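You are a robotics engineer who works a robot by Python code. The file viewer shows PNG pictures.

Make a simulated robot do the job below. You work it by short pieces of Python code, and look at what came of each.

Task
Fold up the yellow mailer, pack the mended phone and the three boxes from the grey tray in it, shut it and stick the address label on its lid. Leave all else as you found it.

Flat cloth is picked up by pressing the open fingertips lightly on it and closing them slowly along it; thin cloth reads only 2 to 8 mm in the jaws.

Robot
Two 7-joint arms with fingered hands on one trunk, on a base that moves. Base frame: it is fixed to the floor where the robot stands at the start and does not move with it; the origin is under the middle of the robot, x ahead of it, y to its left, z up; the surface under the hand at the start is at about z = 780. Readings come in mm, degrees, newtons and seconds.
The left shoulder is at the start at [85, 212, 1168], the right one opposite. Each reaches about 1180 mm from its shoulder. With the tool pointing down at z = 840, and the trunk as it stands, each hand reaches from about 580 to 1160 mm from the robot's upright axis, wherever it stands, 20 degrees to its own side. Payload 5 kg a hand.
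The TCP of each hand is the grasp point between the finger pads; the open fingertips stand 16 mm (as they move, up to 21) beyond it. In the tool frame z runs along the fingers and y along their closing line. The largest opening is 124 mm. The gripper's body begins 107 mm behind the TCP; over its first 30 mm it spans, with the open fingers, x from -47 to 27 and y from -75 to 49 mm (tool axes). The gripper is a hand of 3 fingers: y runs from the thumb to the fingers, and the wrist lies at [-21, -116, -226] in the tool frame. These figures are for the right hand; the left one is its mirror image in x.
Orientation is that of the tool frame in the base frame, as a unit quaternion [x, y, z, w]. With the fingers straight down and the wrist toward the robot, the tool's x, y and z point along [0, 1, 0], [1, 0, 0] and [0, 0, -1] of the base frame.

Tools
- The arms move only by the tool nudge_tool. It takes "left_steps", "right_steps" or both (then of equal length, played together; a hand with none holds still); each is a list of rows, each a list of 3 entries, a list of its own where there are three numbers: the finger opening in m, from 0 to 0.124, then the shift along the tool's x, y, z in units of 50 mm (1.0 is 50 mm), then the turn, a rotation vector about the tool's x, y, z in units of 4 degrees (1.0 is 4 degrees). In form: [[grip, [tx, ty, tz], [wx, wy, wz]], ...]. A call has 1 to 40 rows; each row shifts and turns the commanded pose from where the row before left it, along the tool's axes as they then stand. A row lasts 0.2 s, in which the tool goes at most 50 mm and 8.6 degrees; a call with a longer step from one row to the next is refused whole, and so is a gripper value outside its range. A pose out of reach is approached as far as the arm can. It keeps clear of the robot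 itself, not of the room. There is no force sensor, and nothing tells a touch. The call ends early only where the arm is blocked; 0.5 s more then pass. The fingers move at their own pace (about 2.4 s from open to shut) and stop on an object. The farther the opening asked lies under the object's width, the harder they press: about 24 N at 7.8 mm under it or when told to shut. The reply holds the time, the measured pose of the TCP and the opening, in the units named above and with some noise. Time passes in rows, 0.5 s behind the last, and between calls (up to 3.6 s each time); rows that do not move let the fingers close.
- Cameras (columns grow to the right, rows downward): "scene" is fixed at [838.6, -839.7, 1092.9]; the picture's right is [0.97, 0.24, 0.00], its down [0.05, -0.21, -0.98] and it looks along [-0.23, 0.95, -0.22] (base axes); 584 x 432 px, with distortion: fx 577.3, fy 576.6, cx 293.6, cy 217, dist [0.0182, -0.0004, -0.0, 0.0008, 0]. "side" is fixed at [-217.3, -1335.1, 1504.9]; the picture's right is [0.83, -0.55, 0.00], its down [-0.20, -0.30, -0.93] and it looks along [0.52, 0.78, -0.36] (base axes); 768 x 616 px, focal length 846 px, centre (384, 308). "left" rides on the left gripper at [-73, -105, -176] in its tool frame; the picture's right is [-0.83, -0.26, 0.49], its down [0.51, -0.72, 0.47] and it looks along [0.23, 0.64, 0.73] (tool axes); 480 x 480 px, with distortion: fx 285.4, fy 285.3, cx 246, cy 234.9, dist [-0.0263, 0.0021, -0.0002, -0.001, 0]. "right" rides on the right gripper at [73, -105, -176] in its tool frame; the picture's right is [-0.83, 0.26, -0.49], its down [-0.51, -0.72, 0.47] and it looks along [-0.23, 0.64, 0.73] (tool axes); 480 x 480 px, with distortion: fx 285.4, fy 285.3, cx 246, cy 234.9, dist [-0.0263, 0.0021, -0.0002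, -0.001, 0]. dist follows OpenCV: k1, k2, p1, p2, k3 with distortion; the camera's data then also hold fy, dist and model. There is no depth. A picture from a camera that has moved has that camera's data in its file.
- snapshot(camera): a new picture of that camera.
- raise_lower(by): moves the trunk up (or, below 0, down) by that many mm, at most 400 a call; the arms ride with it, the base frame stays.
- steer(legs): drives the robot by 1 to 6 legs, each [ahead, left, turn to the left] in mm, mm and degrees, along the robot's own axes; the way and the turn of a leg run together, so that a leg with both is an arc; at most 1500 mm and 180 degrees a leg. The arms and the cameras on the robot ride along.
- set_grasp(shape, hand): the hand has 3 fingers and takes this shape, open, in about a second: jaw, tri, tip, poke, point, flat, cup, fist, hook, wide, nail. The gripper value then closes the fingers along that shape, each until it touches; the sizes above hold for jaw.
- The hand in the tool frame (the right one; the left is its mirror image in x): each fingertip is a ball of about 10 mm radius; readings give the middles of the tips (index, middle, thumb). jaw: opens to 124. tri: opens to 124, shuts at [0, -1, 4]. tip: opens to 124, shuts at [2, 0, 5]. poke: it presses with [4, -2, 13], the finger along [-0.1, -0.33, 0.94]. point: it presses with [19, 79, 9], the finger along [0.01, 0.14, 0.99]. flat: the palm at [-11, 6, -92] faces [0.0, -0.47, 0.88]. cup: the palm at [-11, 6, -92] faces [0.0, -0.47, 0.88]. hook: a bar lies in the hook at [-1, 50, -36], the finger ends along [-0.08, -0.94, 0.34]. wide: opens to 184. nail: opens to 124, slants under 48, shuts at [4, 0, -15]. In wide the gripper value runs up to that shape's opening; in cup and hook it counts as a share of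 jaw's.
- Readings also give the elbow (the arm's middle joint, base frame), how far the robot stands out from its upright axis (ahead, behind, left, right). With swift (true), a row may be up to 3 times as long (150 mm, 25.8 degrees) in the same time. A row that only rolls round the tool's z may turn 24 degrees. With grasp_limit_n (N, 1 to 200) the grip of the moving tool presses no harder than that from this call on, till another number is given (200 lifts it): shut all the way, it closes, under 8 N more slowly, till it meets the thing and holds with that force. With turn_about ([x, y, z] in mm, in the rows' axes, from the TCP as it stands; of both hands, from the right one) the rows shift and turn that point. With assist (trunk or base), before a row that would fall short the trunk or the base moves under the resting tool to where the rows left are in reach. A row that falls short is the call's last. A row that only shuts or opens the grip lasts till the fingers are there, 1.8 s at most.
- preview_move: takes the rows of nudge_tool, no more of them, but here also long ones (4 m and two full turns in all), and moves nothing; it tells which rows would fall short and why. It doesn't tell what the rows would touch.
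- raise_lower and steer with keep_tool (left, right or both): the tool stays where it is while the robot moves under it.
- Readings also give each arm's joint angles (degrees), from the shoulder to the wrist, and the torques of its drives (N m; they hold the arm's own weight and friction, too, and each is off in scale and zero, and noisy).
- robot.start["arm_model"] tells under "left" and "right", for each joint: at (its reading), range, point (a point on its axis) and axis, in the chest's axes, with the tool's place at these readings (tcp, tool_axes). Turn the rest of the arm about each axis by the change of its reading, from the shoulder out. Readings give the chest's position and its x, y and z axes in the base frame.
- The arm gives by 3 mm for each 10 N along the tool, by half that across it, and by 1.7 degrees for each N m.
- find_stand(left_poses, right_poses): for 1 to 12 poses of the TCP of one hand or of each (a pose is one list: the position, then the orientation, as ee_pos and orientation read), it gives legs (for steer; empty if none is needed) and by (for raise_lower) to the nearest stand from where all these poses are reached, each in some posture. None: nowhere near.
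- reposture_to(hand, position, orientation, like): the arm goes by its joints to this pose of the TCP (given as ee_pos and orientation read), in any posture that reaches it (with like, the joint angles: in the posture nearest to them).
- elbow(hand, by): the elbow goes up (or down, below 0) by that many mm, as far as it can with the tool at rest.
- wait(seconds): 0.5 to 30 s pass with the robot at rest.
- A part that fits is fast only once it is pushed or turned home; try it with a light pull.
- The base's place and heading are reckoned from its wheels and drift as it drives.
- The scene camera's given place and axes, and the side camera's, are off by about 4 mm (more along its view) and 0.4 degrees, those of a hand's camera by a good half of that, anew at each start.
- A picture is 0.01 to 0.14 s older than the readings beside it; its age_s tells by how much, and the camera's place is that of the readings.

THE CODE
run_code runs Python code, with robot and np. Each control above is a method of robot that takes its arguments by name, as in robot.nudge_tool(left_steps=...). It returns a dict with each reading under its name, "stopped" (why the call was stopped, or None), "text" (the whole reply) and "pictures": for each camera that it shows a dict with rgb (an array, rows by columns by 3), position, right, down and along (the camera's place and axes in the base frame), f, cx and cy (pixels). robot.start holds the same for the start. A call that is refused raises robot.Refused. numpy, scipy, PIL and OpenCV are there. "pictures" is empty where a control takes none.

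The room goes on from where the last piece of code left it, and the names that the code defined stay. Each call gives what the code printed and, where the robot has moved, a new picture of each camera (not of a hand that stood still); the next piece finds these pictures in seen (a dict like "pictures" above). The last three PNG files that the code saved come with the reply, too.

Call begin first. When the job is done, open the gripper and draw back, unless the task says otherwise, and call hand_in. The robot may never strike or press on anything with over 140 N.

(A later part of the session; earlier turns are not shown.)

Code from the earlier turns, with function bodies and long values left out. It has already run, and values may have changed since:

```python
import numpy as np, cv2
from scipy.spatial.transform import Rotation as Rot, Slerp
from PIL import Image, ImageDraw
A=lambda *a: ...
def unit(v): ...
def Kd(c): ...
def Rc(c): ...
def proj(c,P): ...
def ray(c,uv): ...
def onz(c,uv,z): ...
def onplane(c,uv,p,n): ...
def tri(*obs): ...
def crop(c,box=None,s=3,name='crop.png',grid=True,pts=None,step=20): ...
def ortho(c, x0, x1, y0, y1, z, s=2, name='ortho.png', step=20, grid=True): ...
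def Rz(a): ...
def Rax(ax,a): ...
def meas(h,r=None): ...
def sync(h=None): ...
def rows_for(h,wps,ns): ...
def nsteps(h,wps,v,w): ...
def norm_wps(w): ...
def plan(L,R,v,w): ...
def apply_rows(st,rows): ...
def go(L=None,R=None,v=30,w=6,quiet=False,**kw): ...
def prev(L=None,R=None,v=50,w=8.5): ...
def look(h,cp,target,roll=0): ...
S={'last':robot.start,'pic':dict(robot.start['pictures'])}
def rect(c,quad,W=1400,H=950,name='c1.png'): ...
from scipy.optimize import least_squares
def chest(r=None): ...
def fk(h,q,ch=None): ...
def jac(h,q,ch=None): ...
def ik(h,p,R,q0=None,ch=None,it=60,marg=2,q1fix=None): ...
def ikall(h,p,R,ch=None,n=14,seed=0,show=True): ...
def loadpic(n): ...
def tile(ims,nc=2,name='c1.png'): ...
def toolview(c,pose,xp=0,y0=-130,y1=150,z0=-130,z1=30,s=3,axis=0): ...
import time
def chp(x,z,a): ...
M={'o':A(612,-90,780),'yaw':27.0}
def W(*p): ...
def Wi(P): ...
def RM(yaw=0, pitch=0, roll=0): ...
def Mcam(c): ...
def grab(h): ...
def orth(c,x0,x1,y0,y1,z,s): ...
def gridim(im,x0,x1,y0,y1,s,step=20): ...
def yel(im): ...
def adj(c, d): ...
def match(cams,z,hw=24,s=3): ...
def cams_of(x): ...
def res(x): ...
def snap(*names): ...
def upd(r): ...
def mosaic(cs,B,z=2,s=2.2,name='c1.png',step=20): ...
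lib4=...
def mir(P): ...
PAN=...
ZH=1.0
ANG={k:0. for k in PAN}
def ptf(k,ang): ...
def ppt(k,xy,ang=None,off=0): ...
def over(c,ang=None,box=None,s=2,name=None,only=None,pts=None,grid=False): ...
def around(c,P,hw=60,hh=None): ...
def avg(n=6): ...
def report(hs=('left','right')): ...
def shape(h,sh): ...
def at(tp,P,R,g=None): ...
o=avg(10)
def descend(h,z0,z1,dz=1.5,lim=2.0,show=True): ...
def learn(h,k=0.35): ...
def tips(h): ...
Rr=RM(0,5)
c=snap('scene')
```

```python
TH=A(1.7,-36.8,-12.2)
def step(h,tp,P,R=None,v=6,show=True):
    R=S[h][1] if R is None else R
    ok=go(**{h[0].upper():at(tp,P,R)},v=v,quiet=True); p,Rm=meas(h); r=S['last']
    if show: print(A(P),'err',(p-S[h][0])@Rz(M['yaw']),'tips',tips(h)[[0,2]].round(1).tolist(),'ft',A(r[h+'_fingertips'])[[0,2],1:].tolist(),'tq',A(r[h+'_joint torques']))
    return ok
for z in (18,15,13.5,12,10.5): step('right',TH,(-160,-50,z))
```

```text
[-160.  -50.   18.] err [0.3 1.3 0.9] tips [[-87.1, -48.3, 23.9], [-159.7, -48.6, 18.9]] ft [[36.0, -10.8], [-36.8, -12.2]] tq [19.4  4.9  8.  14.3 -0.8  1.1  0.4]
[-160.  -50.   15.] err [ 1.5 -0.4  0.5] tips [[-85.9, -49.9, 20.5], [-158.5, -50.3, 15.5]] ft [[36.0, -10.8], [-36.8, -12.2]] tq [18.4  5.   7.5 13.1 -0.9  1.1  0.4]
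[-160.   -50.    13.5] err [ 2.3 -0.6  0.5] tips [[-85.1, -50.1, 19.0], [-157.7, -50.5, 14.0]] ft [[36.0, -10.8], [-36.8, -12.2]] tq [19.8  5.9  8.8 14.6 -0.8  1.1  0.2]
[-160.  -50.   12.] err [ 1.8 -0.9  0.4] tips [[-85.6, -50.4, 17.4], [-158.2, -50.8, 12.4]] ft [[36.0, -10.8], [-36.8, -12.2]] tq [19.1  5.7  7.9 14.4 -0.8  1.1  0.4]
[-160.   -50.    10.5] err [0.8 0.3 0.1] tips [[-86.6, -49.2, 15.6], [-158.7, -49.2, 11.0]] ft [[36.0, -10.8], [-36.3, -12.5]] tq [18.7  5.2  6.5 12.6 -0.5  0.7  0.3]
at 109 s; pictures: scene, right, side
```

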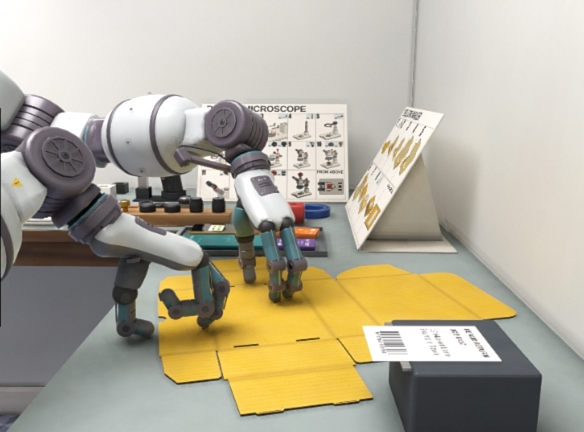

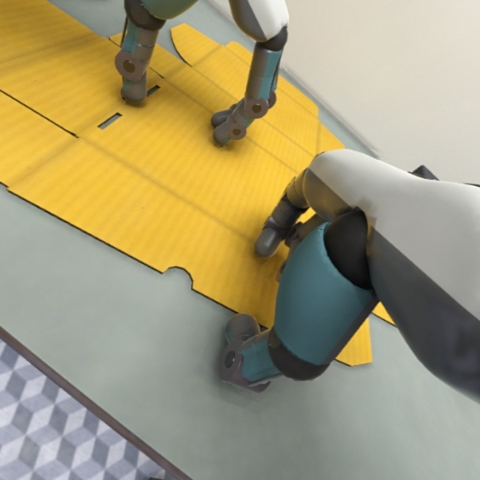

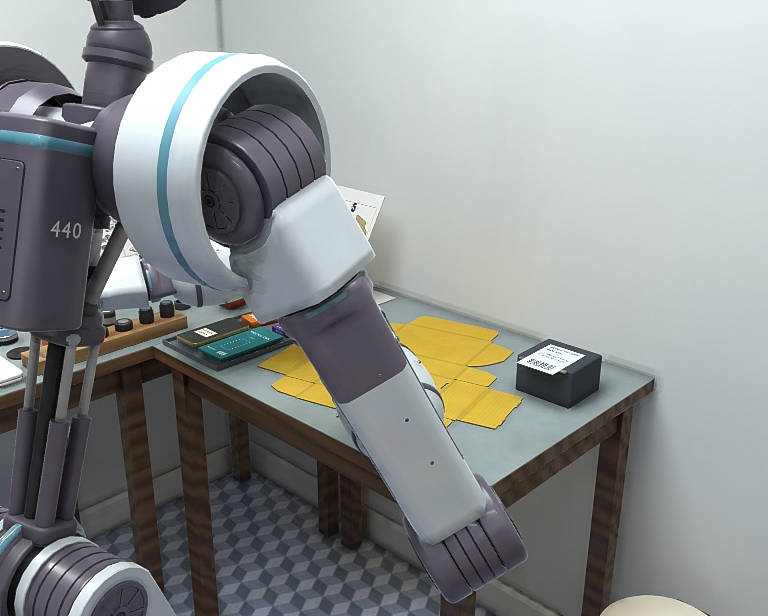

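```python
for X in (-156,-153,-151,-149,-147,-145): step('right',TH,(X,-50,10))
c=snap('scene'); c2=snap('right')
tile([crop(c,around(c,(-145,-50,10),35),10,None),crop(c2,around(c2,(-145,-50,10),50),7,None)])
```

```text
[-156.  -50.   10.] err [0.9 0.7 1.9] tips [[-82.4, -48.8, 16.8], [-156.9, -49.1, 13.2]] ft [[36.0, -10.8], [-38.5, -13.5]] tq [19.3  5.4  6.8 12.5 -0.6  0.9  0.3]
[-153.  -50.   10.] err [1.2 0.4 1.3] tips [[-79.2, -49.1, 16.3], [-152.3, -49.0, 10.3]] ft [[36.0, -10.8], [-37.4, -11.2]] tq [20.   4.5  7.8 13.2 -0.7  0.9  0.2]
[-151.  -50.   10.] err [0.1 0.1 1.9] tips [[-78.2, -49.5, 16.9], [-150.6, -48.5, 11.9]] ft [[36.0, -10.8], [-36.5, -12.1]] tq [20.1  4.8  8.1 12.2 -0.8  0.8  0.2]
[-149.  -50.   10.] err [0.  0.7 2.3] tips [[-76.3, -48.8, 17.2], [-150.2, -48.5, 12.1]] ft [[36.0, -10.8], [-38.1, -11.9]] tq [20.1  6.2  8.5 11.3 -0.9  1.   0.2]
[-147.  -50.   10.] err [-1.7  1.3  2.5] tips [[-75.9, -48.3, 17.2], [-149.9, -47.8, 12.4]] ft [[36.0, -10.8], [-38.1, -11.9]] tq [21.5  6.2  8.5 10.3 -1.5  1.3  0.1]
[-145.  -50.   10.] err [-2.3  0.1  0.7] tips [[-74.5, -49.5, 15.4], [-148.7, -50.8, 11.3]] ft [[36.0, -10.8], [-38.3, -12.6]] tq [22.3  4.9 10.3 12.7 -1.5  1.7  0.3]
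at 113 s; pictures: scene, right, side, c1.png
```

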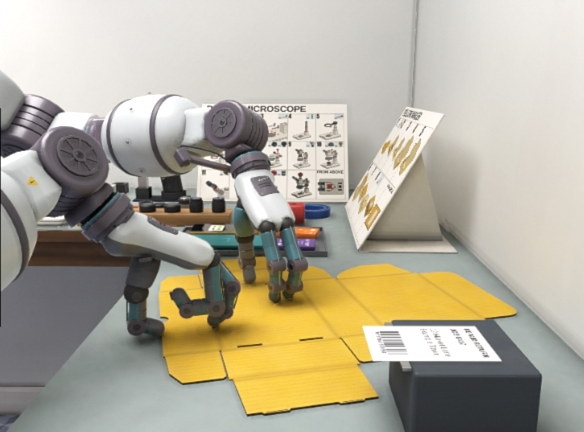

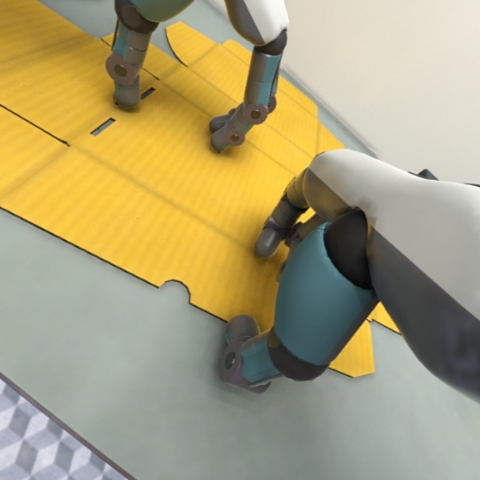

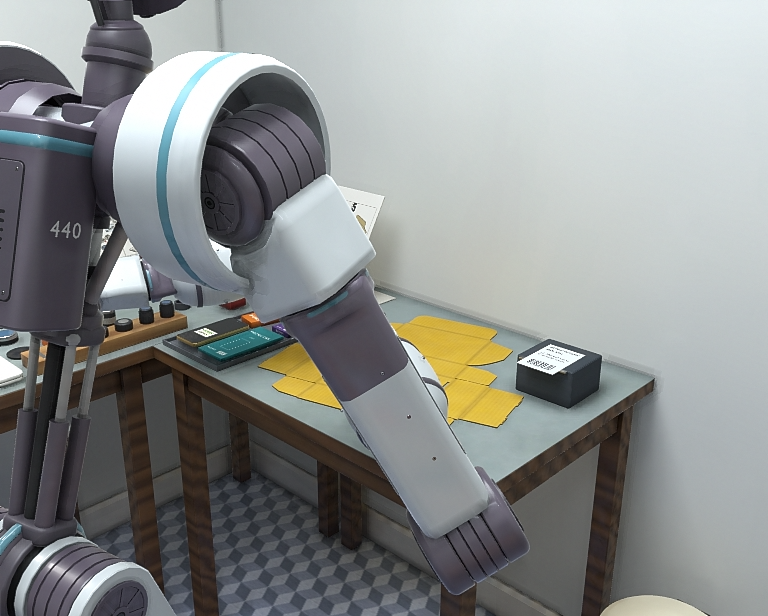

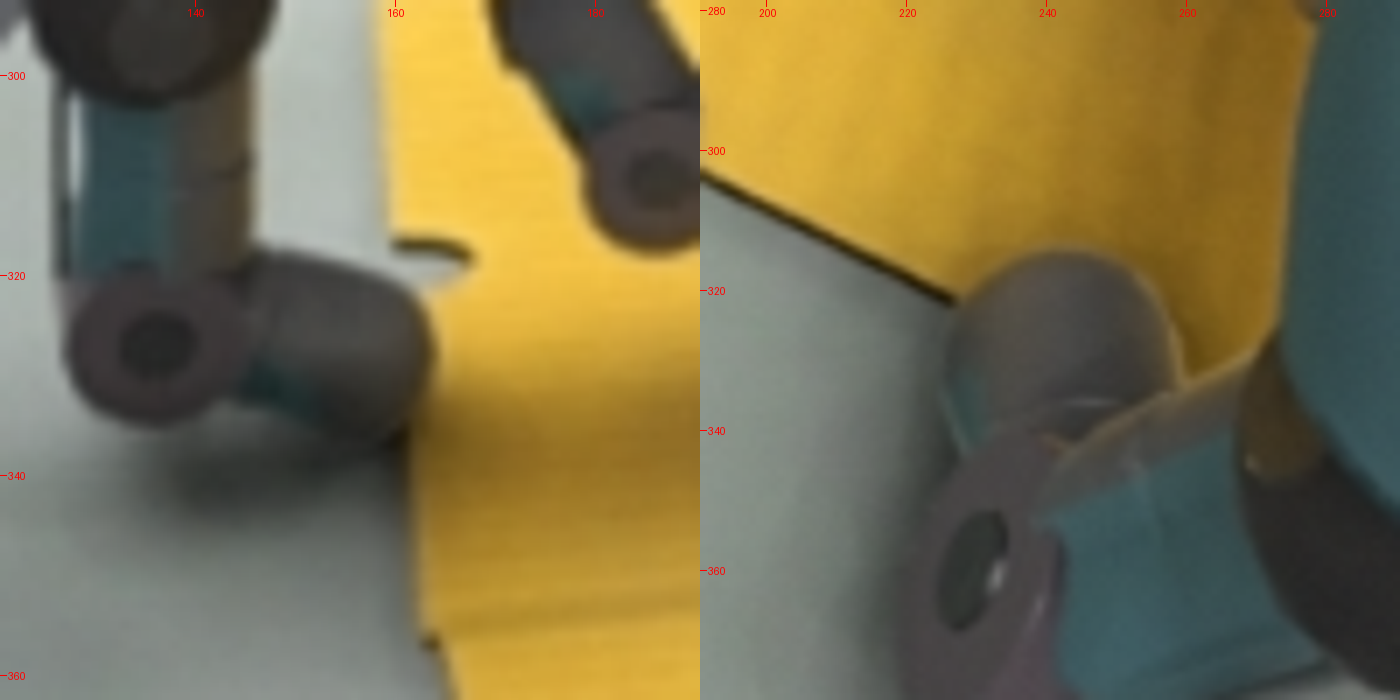

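```python
for P in ((-145,-50,14),(-144.5,-50,19),(-143,-50,26)): step('right',TH,P,v=3)
c=snap('scene'); c2=snap('right')
tile([crop(c,around(c,(-135,-50,10),70),5,None),crop(c2,around(c2,(-145,-50,10),100),3.5,None)])
```

```text
[-145.  -50.   14.] err [-1.4  0.3 -0.4] tips [[-73.7, -49.1, 18.5], [-147.2, -48.7, 13.6]] ft [[36.0, -10.8], [-37.7, -12.2]] tq [23.5  4.4  9.4 14.  -1.4  1.8  0.5]
[-144.5  -50.    19. ] err [-0.  -0.1 -0.5] tips [[-71.9, -49.5, 23.4], [-143.6, -49.8, 18.9]] ft [[36.0, -10.8], [-35.9, -12.4]] tq [23.7  3.6 10.3 14.6 -1.4  1.8  0.5]
[-143.  -50.   26.] err [ 1.3 -0.5  0.5] tips [[-69.1, -50.0, 31.5], [-142.0, -50.3, 27.4]] ft [[36.0, -10.8], [-37.0, -13.1]] tq [21.6  4.5  8.2 13.9 -0.7  0.9  0.4]
at 116 s; pictures: scene, right, side, c1.png
```

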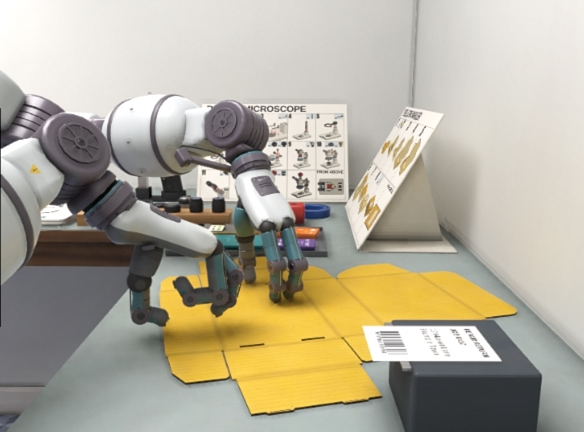

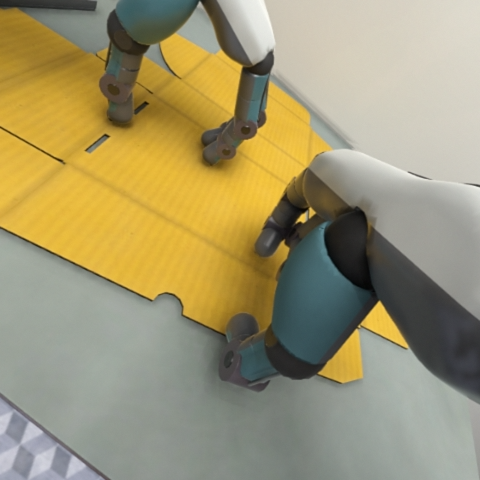

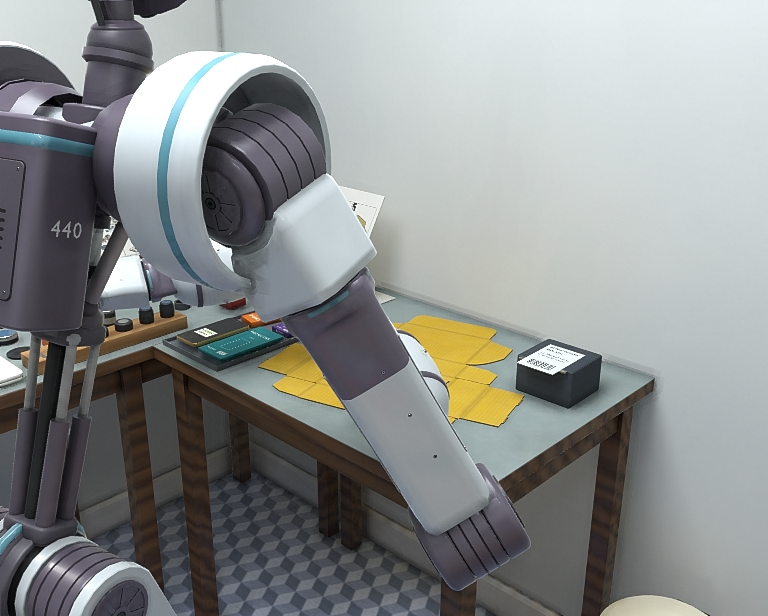

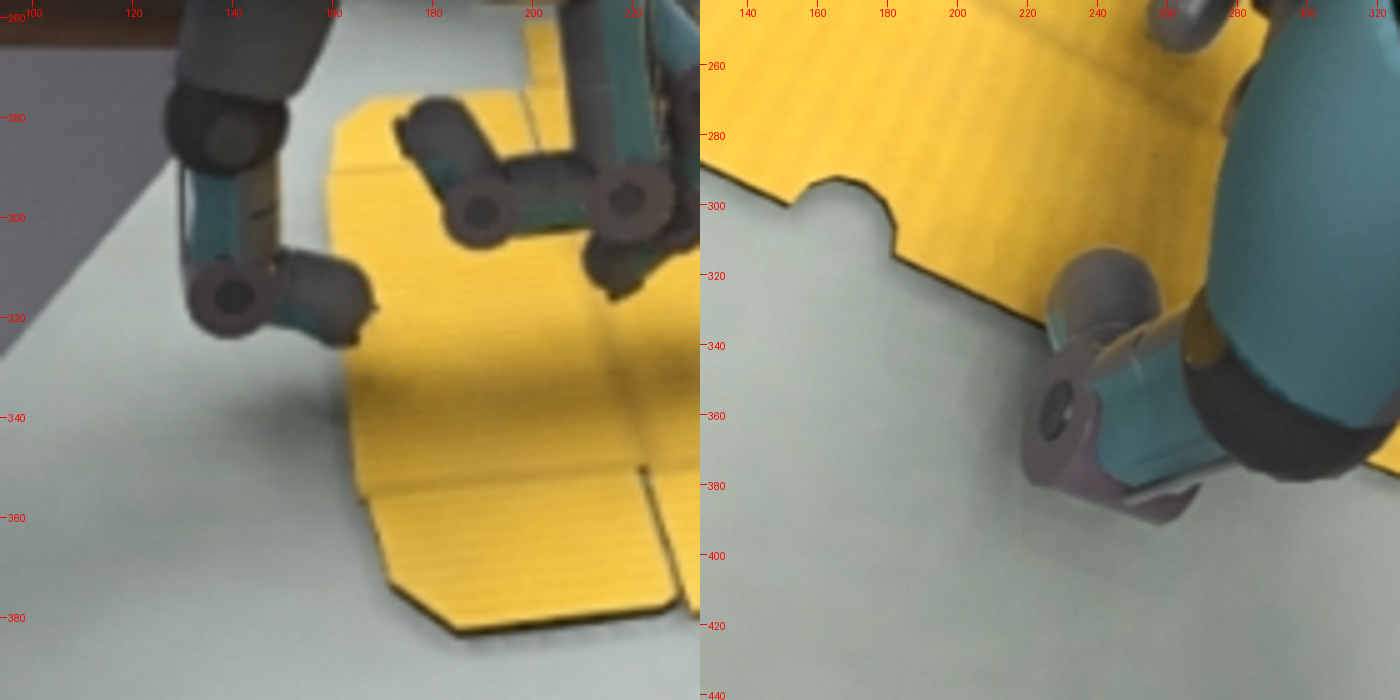

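```python
lib5=r'''
from scipy.ndimage import map_coordinates
def ymask(c):
    im=c['rgb'].astype(np.float32); R_,G_,B_=im[...,0],im[...,1],im[...,2]
    s=(np.minimum(R_,G_*1.25)-B_)/(R_+25)
    return np.clip(s/0.5,0,1)*np.clip((R_-35)/40,0,1)
def modelpts(ang,d):
    Rm=Rz(d[2]); return {k:W(ppt(k,PAN[k][3],ang)@Rm.T+A(d[0],d[1],0)) for k in PAN}
def fit(cams,keys=(),pose=True,rng=(10,6,4,3),apply=True,skip=(),sig=25):
    ang=dict(ANG); ys=[cv2.GaussianBlur(ymask(c),(0,0),0.7) for c in cams]
    x=np.r_[0,0,0,[ang[k] for k in keys]].astype(float); x0=x.copy()
    def mp(x):
        a=dict(ang); a.update(zip(keys,x[3:])); return modelpts(a,x[:3])
    for rg in rng:
        P=mp(x); obs=[]
        for ci,(c,y) in enumerate(zip(cams,ys)):
            UV={k:proj(c,P[k]) for k in P}; m=np.zeros(y.shape,np.uint8)
            for k,uv in UV.items():
                if (uv>-5e3).all(): cv2.fillPoly(m,[np.round(uv*16).astype(np.int32)],1,shift=4)
            for k,uv in UV.items():
                if (uv<-5e3).any() or k in skip: continue
                for i in range(len(uv)):
                    j=(i+1)%len(uv); L=np.linalg.norm(uv[j]-uv[i])
                    if L<6 or L>2000: continue
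                    n=A(uv[j][1]-uv[i][1],uv[i][0]-uv[j][0])/L; ts=(np.arange(int(L/5))+.5)/int(L/5)
                    Q=proj(c,P[k][i]+ts[:,None]*(P[k][j]-P[k][i]))
                    for t,q in zip(ts,Q):
                        if not(rg+4<q[0]<y.shape[1]-rg-4 and rg+4<q[1]<y.shape[0]-rg-4): continue
                        a,b=np.round(q+2.5*n).astype(int),np.round(q-2.5*n).astype(int); a,b=m[a[1],a[0]],m[b[1],b[0]]
                        if a==b: continue
                        nn=n if b else -n; ss=np.arange(-rg-2,rg+2.01,.25); pr=map_coordinates(y,[q[1]+ss*nn[1],q[0]+ss*nn[0]],order=1)
                        ix=np.where((pr[:-1]>=.55)&(pr[1:]<.55))[0]
                        if len(ix)==0 or pr.max()<.8 or pr.min()>.3: continue
                        s_=ss[ix[np.argmin(abs(ss[ix]))]]+.12
                        if abs(s_)<=rg: obs.append((ci,k,i,j,t,q+s_*nn,nn))
        if len(obs)<8: print('few edges'); return
        ci=np.array([o[0] for o in obs]); T=np.array([o[4] for o in obs])[:,None]; Q=np.array([o[5] for o in obs]); N=np.array([o[6] for o in obs])
        def rs(x):
            P=mp(x); X=np.array([P[o[1]][o[2]] for o in obs])*(1-T)+np.array([P[o[1]][o[3]] for o in obs])*T; r=np.zeros(len(obs))
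            for a,c in enumerate(cams):
                if (ci==a).any(): r[ci==a]=((proj(c,X[ci==a])-Q[ci==a])*N[ci==a]).sum(1)
            return np.r_[r,x[:3]/(30 if pose else .001),(x[3:]-x0[3:])/sig]
        so=least_squares(rs,x,loss='cauchy',f_scale=max(.7,rg/4),x_scale=1.0,max_nfev=15); x=so.x
    r=rs(x)[:len(obs)]; from collections import Counter; cnt=Counter(o[1] for o,e in zip(obs,r) if abs(e)<1.2)
    print('fit d',x[:3].round(1),{k:(round(v,1),cnt[k]) for k,v in zip(keys,x[3:].tolist())},'n',len(obs),'inl',round(float((abs(r)<1.2).mean()),2))
    if apply:
        ANG.update(zip(keys,x[3:].tolist()))
        if pose: M['o']=W(x[0],x[1],0); M['yaw']+=x[2]
    return x
def cams(*n): return [snap(k) for k in (n or ('scene','left','right'))]
'''
open('lib5.py','w').write(lib5); exec(lib5)
M0=dict(M); t0=time.time()
C=cams(); fit(C,['F']); print(time.time()-t0, M)
report()
```

```text
fit d [5.2 0.2 1. ] {'F': (-0.7, 68)} n 377 inl 0.84
3.423909902572632 {'o': array([616.5, -81.8, 780. ]), 'yaw': np.float64(28.348740171143497)}
left p [11.9 70.4 18.3] err [ 2.9 -0.4  4.3] rot [-0.  -0.6  0.1] g 68.6 tips [[18.0, 26.0, 13.0], [40.0, 35.0, 14.0], [-3.0, 113.0, 14.0]] elb [-361.  451.  225.] q [ 55.  31. -48.  90.  66. -64. -34.]
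right p [-110.1  -50.6   17.6] err [ 1.3 -0.5  0.5] rot [-0.1 -0.  -0.1] g 52.1 tips [[-75.0, -49.0, 32.0], [-119.0, -63.0, 74.0], [-148.0, -48.0, 27.0]] elb [-528. -392.  127.] q [ 30.  28. -43. 120.  -2. -81.  50.]
at 116 s; pictures: none, as the robot has not moved
```

```python
go(L=(W(15,70,60),),R=at(TH,(-165,-40,40),RM(0,5)),quiet=True); learn('left'); learn('right')
shape('left','tip')
go(L=(W(35,20,40),RM(-90),0.124),quiet=True); learn('left'); upd(robot.wait(seconds=1)); print(S['last']['left_fingertips'])
def press(h,ztouch,dz):
    p=Wi(S[h][0]); k=h[0].upper()
    go(**{k:(W(p[0],p[1],ztouch+5),)},v=15,quiet=True); t0=A(S['last'][h+'_joint torques'])
    go(**{k:(W(p[0],p[1],ztouch-dz),)},v=4,quiet=True); t1=A(S['last'][h+'_joint torques'])
    report([h]); print(' force~',force(h,t0,t1),S['last'][h+'_fingertips'])
def force(h,t0,t1):
    J=jac(h,S['last'][h+'_joint angles']); w=1/A(1,1,1,1,.3,.3,.3)
    return -np.linalg.lstsq((J[:3].T/1000)*w[:,None],(t1-t0)*w,rcond=None)[0]@Rz(M['yaw'])
press('left',14.5,8)
C=cams(); fit(C,[])
```

```text
[[0.0, 68.8, 4.2], [12.9, -5.0, -56.5], [0.5, -72.5, 2.5]]
left p [37.  19.  12.7] err [ 1.  -1.2  6.2] rot [-0.  -0.2  0.2] g 110.7 tips [[37.0, -52.0, 9.0], [50.0, 24.0, 69.0], [37.0, 92.0, 10.0]] elb [-307.  388.  236.] q [ 62.  23. -51.  77.  75. -71. -56.]
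 force~ [-2.   3.8 14.7] [[-0.2, 71.1, 3.2], [12.9, -5.0, -56.5], [0.5, -72.5, 2.5]]
fit d [ 0.3  0.3 -0.1] {} n 292 inl 0.87
at 126 s; pictures: scene, right, left, side
```

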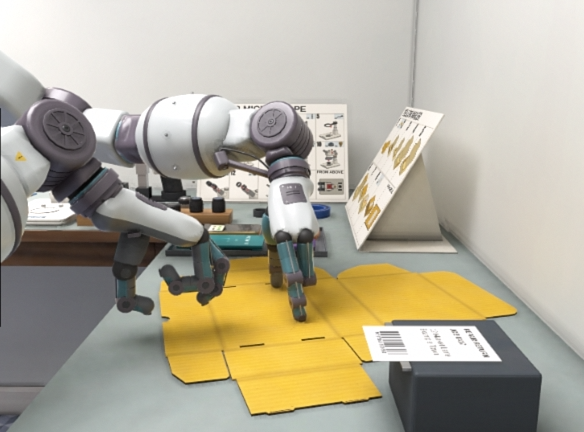

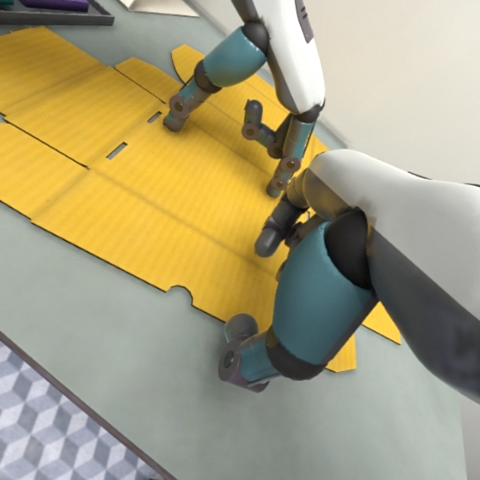

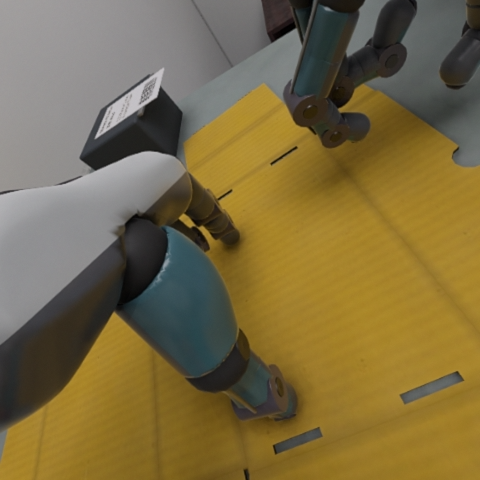

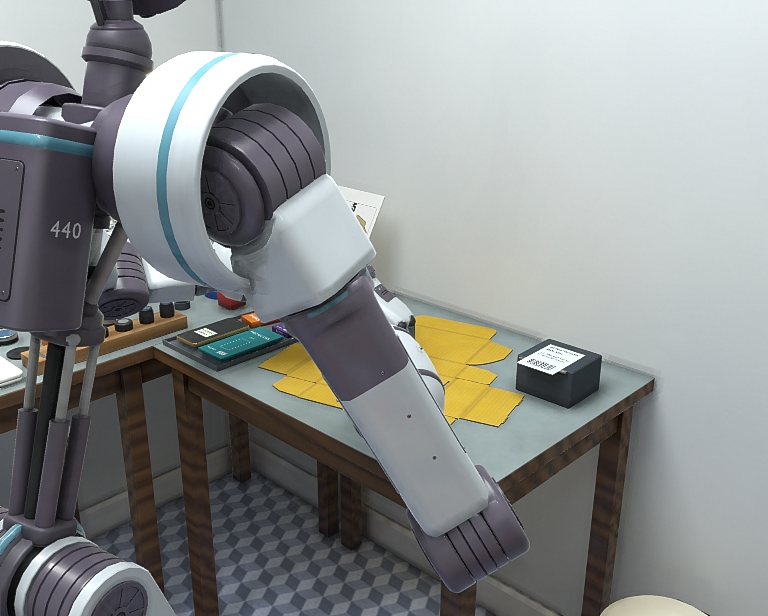

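```python
NP=A(1.7,-30.2,-1.1)
R0=RM(0,6); Y=-30
go(R=[at(NP,(-153,Y,15),R0),at(NP,(-153,Y,-0.5),R0)],v=8,quiet=True)
step('right',NP,(-144,Y,-0.5),v=4); step('right',NP,(-139,Y,0),v=2.5)
wps=[]
for th in (4,9,15,22,30,38,45):
    r_=69-4.5; wps.append(at(NP,(-74-r_*np.cos(np.radians(th)),Y,1+r_*np.sin(np.radians(th))),RM(0,6+th*0.45)))
go(R=wps,v=12)
C=cams(); ANG['F']=40; tile([over(C[0],box=(80,200,340,410),s=2.7),over(C[2],s=1.3)])
```

```text
[-144.   -30.    -0.5] err [-0.7  1.6  0.9] tips [[-79.8, -27.6, 16.7], [-153.8, -26.9, 10.6]] ft [[36.0, -10.8], [-38.3, -11.8]] tq [18.8  4.2  7.1 11.8 -0.7  1.1  0.4]
[-139.  -30.    0.] err [-3.7  2.6  2.1] tips [[-77.8, -26.6, 18.4], [-152.3, -27.4, 12.3]] ft [[36.0, -10.8], [-38.8, -11.9]] tq [21.8  3.5  9.8 11.5 -1.7  1.2  0.3]
right p [-91.4 -31.6  60.1] err [0.6 0.1 1.1] rot [-0.2  0.2  0.1] g 52.3 tips [[-64.0, -29.0, 86.0], [-120.0, -44.0, 110.0], [-130.0, -29.0, 54.0]] elb [-557. -397.  122.] q [ 26.  28. -46. 123. -25. -68.  57.]
at 137 s; pictures: scene, right, side, c1.png
```

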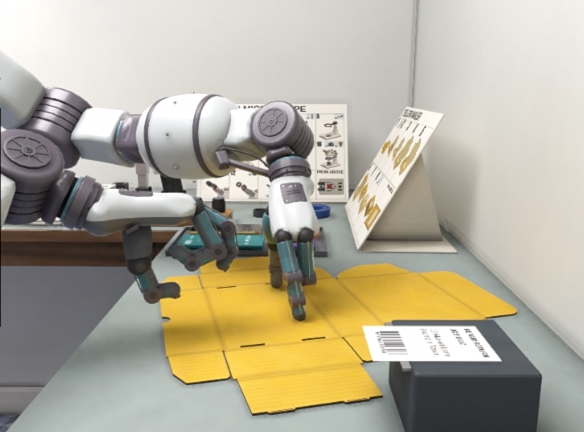

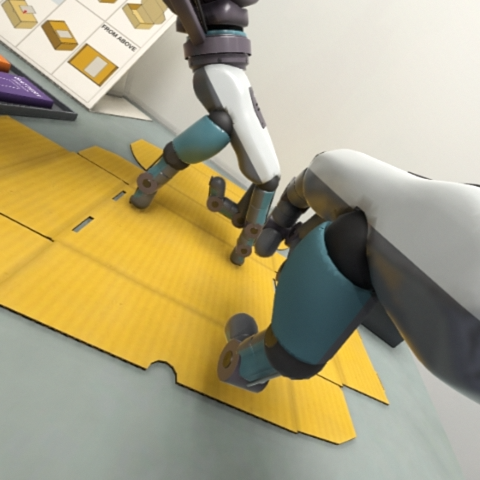

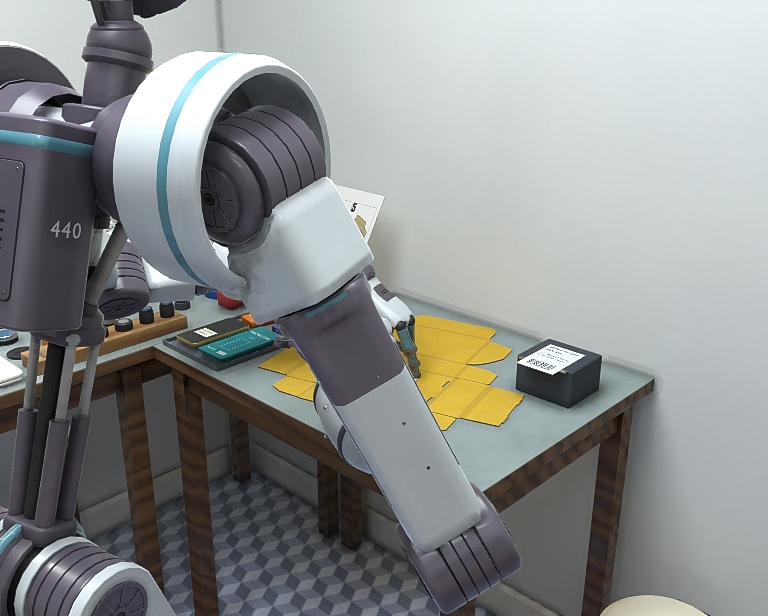

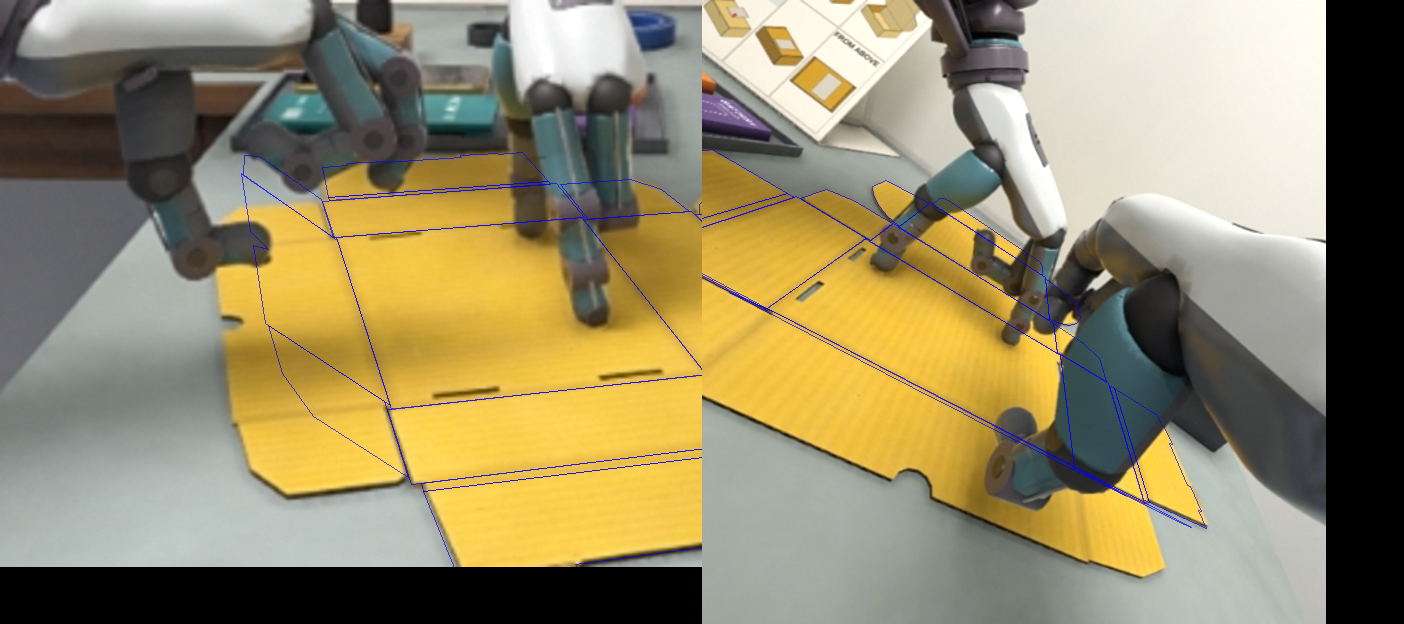

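```python
ANG['F']=0
go(R=(None,None,0.047),quiet=True); upd(robot.wait(seconds=0.5)); ft=A(S['last']['right_fingertips']); print(ft)
TH=ft[2]; R0=RM(0,5)
go(R=[at(TH,(-162,Y,40),R0),at(TH,(-162,Y,16),R0)],v=10,quiet=True)
ims=[]
for P in ((-162,Y,12),(-160,Y,10),(-153,Y,10),(-149,Y,10),(-146,Y,10.5),(-146,Y,13),(-146,Y,15),(-146,Y,17),(-145.5,Y,20),(-145,Y,23)):
    step('right',TH,P,v=4)
    if P[0]>-150: c=snap('scene'); ims.append(crop(c,(135,300,195,370),7,None,grid=False))
tile(ims,4)
```

```text
[[  4.1  32.3 -14.4]
 [-12.6  -3.8 -57.1]
 [  1.  -34.  -16.4]]
[-162.  -30.   12.] err [ 1.1  0.4 -0. ] tips [[-94.8, -26.4, 15.8], [-161.0, -29.7, 11.9]] ft [[32.3, -14.4], [-34.0, -16.4]] tq [19.4  3.6  7.8 14.7 -1.   1.1  0.3]
[-160.  -30.   10.] err [ 0.2 -0.6  1.6] tips [[-93.6, -27.4, 15.4], [-159.8, -30.7, 11.5]] ft [[32.3, -14.4], [-34.0, -16.4]] tq [18.1  4.1  7.5 13.8 -0.5  0.7  0.2]
[-153.  -30.   10.] err [-1.6  0.8  0.3] tips [[-88.4, -26.1, 14.1], [-155.7, -27.4, 10.6]] ft [[32.3, -14.4], [-35.1, -16.8]] tq [20.5  3.7  7.9 14.  -0.8  1.   0.3]
[-149.  -30.   10.] err [-3.3  0.9  0.7] tips [[-86.0, -26.0, 14.4], [-153.8, -27.5, 10.4]] ft [[32.3, -14.4], [-35.6, -16.2]] tq [22.3  4.3  9.4 11.3 -1.6  1.4  0.4]
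[-146.   -30.    10.5] err [-4.5  0.5  0.5] tips [[-84.3, -26.4, 14.7], [-152.1, -27.9, 10.7]] ft [[32.3, -14.4], [-35.6, -16.2]] tq [25.9  3.4 11.3 10.6 -2.5  2.7  0.5]
[-146.  -30.   13.] err [-4.1  0.5 -1.7] tips [[-83.9, -26.2, 15.0], [-149.8, -25.8, 11.8]] ft [[32.3, -14.4], [-33.6, -16.9]] tq [27.2  2.9 12.1 13.9 -2.7  3.2  0.7]
[-146.  -30.   15.] err [-4.3  0.1 -1.2] tips [[-84.1, -26.7, 17.6], [-150.6, -27.5, 13.2]] ft [[32.3, -14.4], [-34.3, -15.9]] tq [27.3  3.2 12.  14.8 -2.5  2.7  0.6]
[-146.  -30.   17.] err [-4.2  0.1 -1.9] tips [[-84.0, -26.6, 18.9], [-151.4, -26.9, 15.7]] ft [[32.3, -14.4], [-35.1, -17.2]] tq [26.9  2.6 11.  14.4 -2.1  2.2  0.4]
[-145.5  -30.    20. ] err [-3.4 -0.6 -2.4] tips [[-82.7, -27.3, 21.4], [-148.8, -28.1, 17.0]] ft [[32.3, -14.4], [-33.9, -15.9]] tq [27.2  3.  11.8 13.  -2.4  2.7  0.6]
[-145.  -30.   23.] err [-3.4  0.6 -3.1] tips [[-82.2, -26.1, 23.7], [-149.3, -26.5, 20.3]] ft [[32.3, -14.4], [-34.9, -17.0]] tq [28.6  1.8 11.6 14.4 -2.5  3.   0.6]
at 159 s; pictures: scene, right, side, c1.png
```

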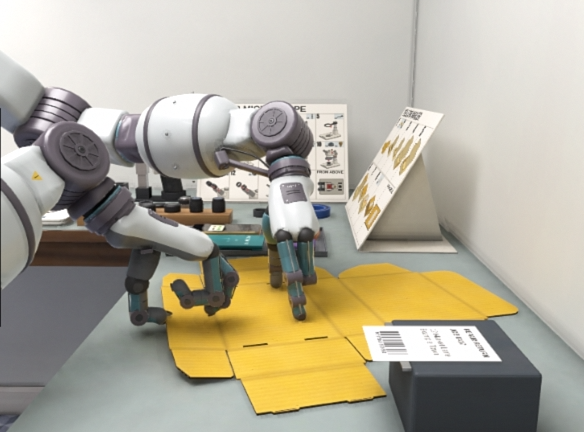

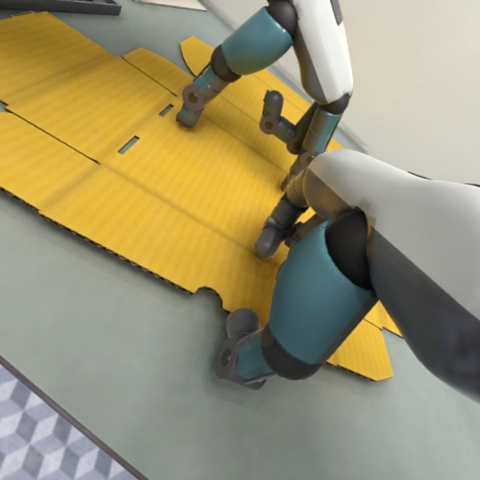

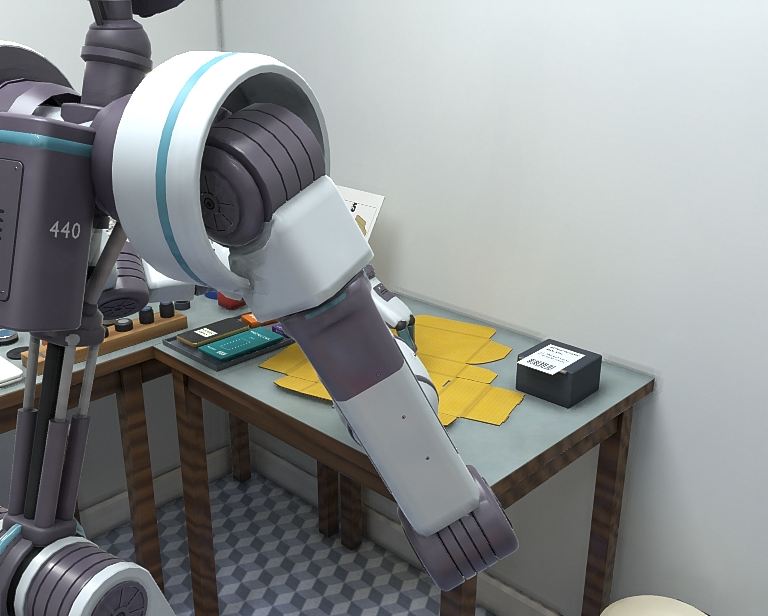

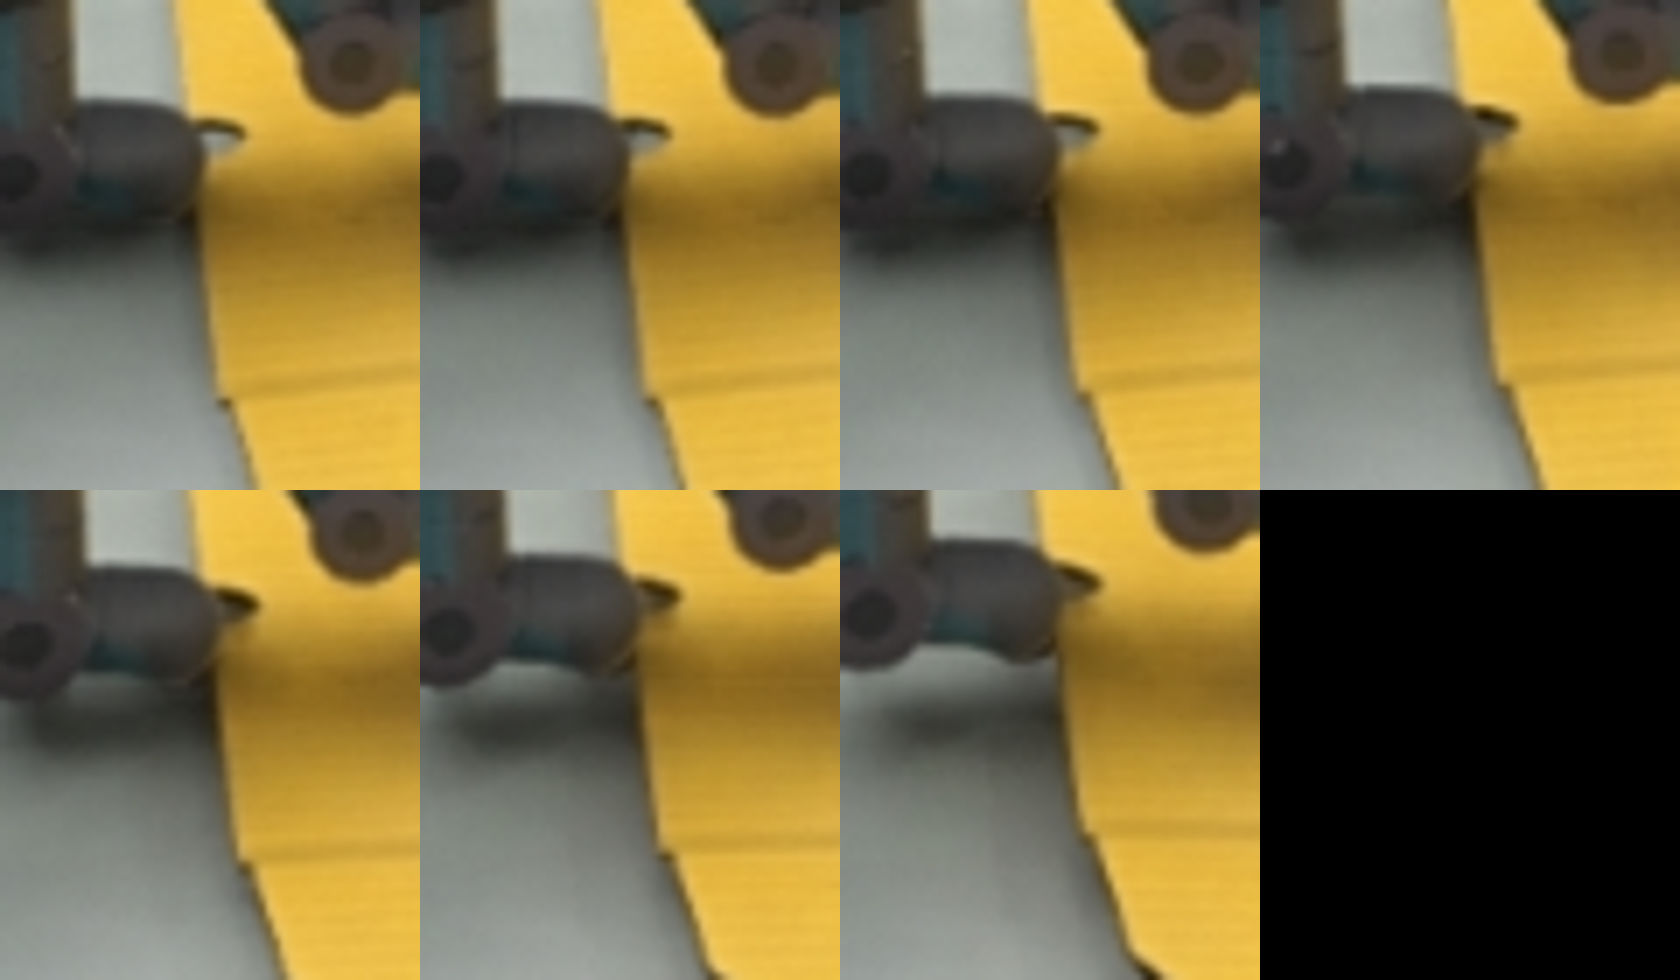

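```python
ANG['F']=9; C=cams('scene','right'); fit(C,['F'])
NP=TH+A(0,9,9)
cur=Wi(S['right'][0]+S['right'][1]@NP); act=Wi(meas('right')[0]+meas('right')[1]@NP); print(cur,act,ppt('F',(-143,-30)))
r0=np.hypot(cur[0]+74,cur[2]-1); th0=np.degrees(np.arctan2(cur[2]-1,-74-cur[0])); print(r0,th0)
for th in (16,22,28):
    step('right',NP,(-74-r0*np.cos(np.radians(th)),cur[1],1+r0*np.sin(np.radians(th))),RM(0,5+(th-th0)*0.8),v=4)
C=cams('scene','right'); ANG['F']=25; fit(C,['F'])
```

```text
fit d [2.6 0.4 0.6] {'F': (6.9, 49)} n 255 inl 0.93
[-138.2  -29.    14.8] [-141.6  -28.6   11.7] [-142.5  -30.     9.2]
65.67483034274841 12.146387817982083
[-137.1  -29.    19.1] err [-4.3  0.2 -2.7] tips [[-85.7, -25.8, 31.3], [-152.3, -25.4, 23.9]] ft [[32.3, -14.4], [-34.7, -16.3]] tq [26.8  2.  11.6 14.  -2.5  2.9  0.7]
[-134.9  -29.    25.6] err [-3.9 -0.3 -2. ] tips [[-84.4, -26.1, 43.1], [-150.2, -26.0, 30.4]] ft [[32.3, -14.4], [-34.7, -16.3]] tq [26.6  4.3 12.3 13.6 -3.   2.9  0.7]
[-132.   -29.    31.8] err [-5.   0.5  0.2] tips [[-84.3, -25.2, 55.9], [-149.5, -26.3, 37.2]] ft [[32.3, -14.4], [-35.5, -15.8]] tq [24.7  4.2 12.  12.7 -2.5  2.6  0.7]
fit d [ 1.5 -0.5  0. ] {'F': (22.9, 12)} n 205 inl 0.85
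at 168 s; pictures: scene, right, side
```

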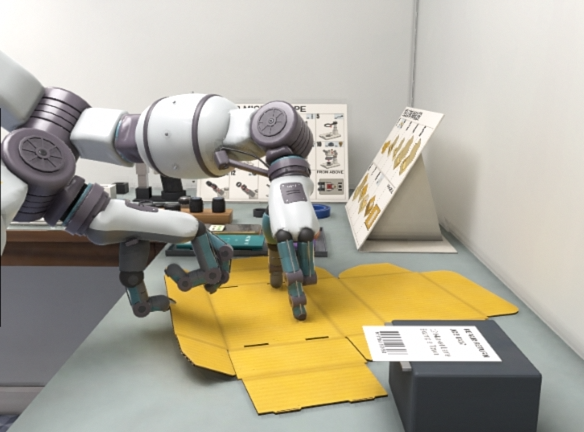

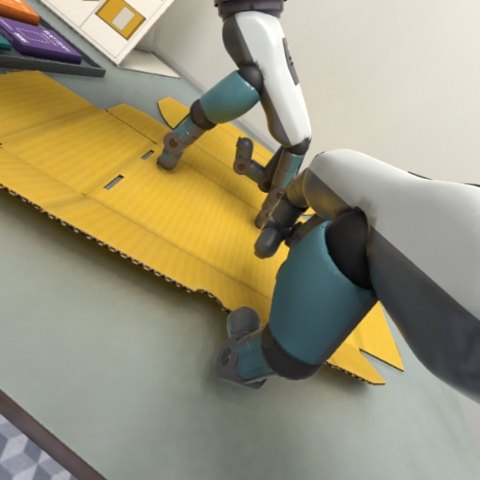

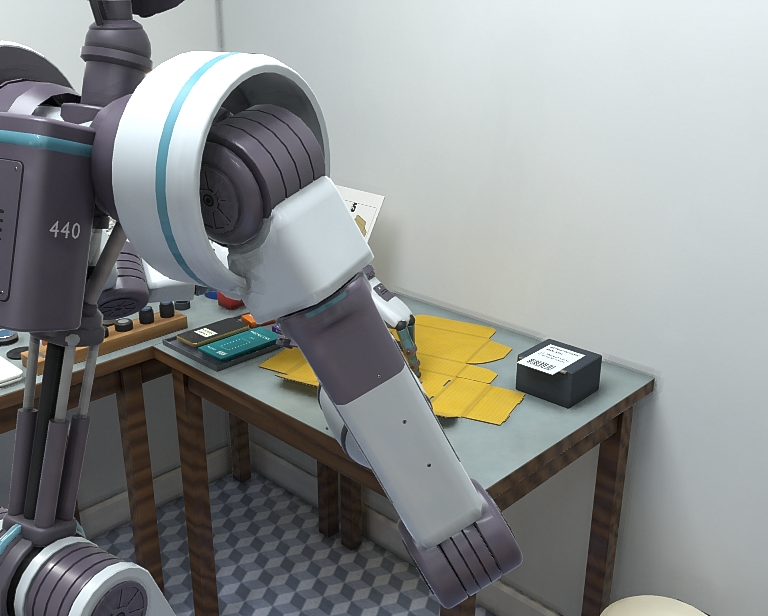

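```python
r0=66.0
for th,pi in ((35,23),(43,28),(51,32),(59,35),(67,35)):
    step('right',NP,(-74-r0*np.cos(np.radians(th)),cur[1],1+r0*np.sin(np.radians(th))),RM(0,pi),v=5)
C=cams('scene','right'); ANG['F']=60; fit(C,['F']); a=over(C[0],box=(80,200,340,410),s=2.7)
p=Wi(S['right'][0]); go(R=[(W(p+A(-25,0,8)),),(W(p+A(-70,0,10)),)],v=10); learn('right')
C=cams('scene','right'); tile([a,over(C[0],box=(80,200,340,410),s=2.7)])
```

```text
[-128.1  -29.    38.9] err [-5.5  0.   0.9] tips [[-83.4, -25.7, 68.4], [-146.1, -26.9, 45.6]] ft [[32.3, -14.4], [-34.4, -17.4]] tq [24.1  4.5 10.7 10.9 -2.5  1.9  0.3]
[-122.3  -29.    46. ] err [-4.8 -0.   2.3] tips [[-79.5, -25.8, 81.1], [-138.5, -26.1, 54.6]] ft [[32.3, -14.4], [-32.3, -18.0]] tq [20.7  5.1 10.7  9.7 -1.9  1.3  0.5]
[-115.5  -29.    52.3] err [-4.8 -0.1  1.7] tips [[-75.2, -25.9, 90.2], [-131.6, -26.1, 59.7]] ft [[32.3, -14.4], [-31.7, -17.9]] tq [18.8  5.3  8.7 10.7 -1.6  1.   0.4]
[-108.   -29.    57.6] err [-3.8  1.5  2.8] tips [[-68.7, -24.5, 98.9], [-122.5, -25.8, 64.3]] ft [[32.3, -14.4], [-31.7, -16.4]] tq [16.9  6.2  8.5 11.  -1.2  0.8  0.3]
[-99.8 -29.   61.8] err [-2.9  0.4  2.8] tips [[-59.6, -25.5, 103.0], [-113.6, -25.1, 69.4]] ft [[32.3, -14.4], [-31.2, -17.4]] tq [16.9  5.5  6.9 10.2 -0.9  0.4  0.3]
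fit d [ 1.6  0.3 -0.1] {'F': (66.4, 37)} n 288 inl 0.82
right p [-146.8  -29.9   79.1] err [-0.2  0.6 -0.9] rot [0.  0.1 0.1] g 46.0 tips [[-129.0, -26.0, 109.0], [-183.0, -43.0, 124.0], [-184.0, -28.0, 73.0]] elb [-631. -403.  120.] q [ 18.  30. -47. 128. -39. -63.  62.]
at 183 s; pictures: scene, right, side, c1.png
```

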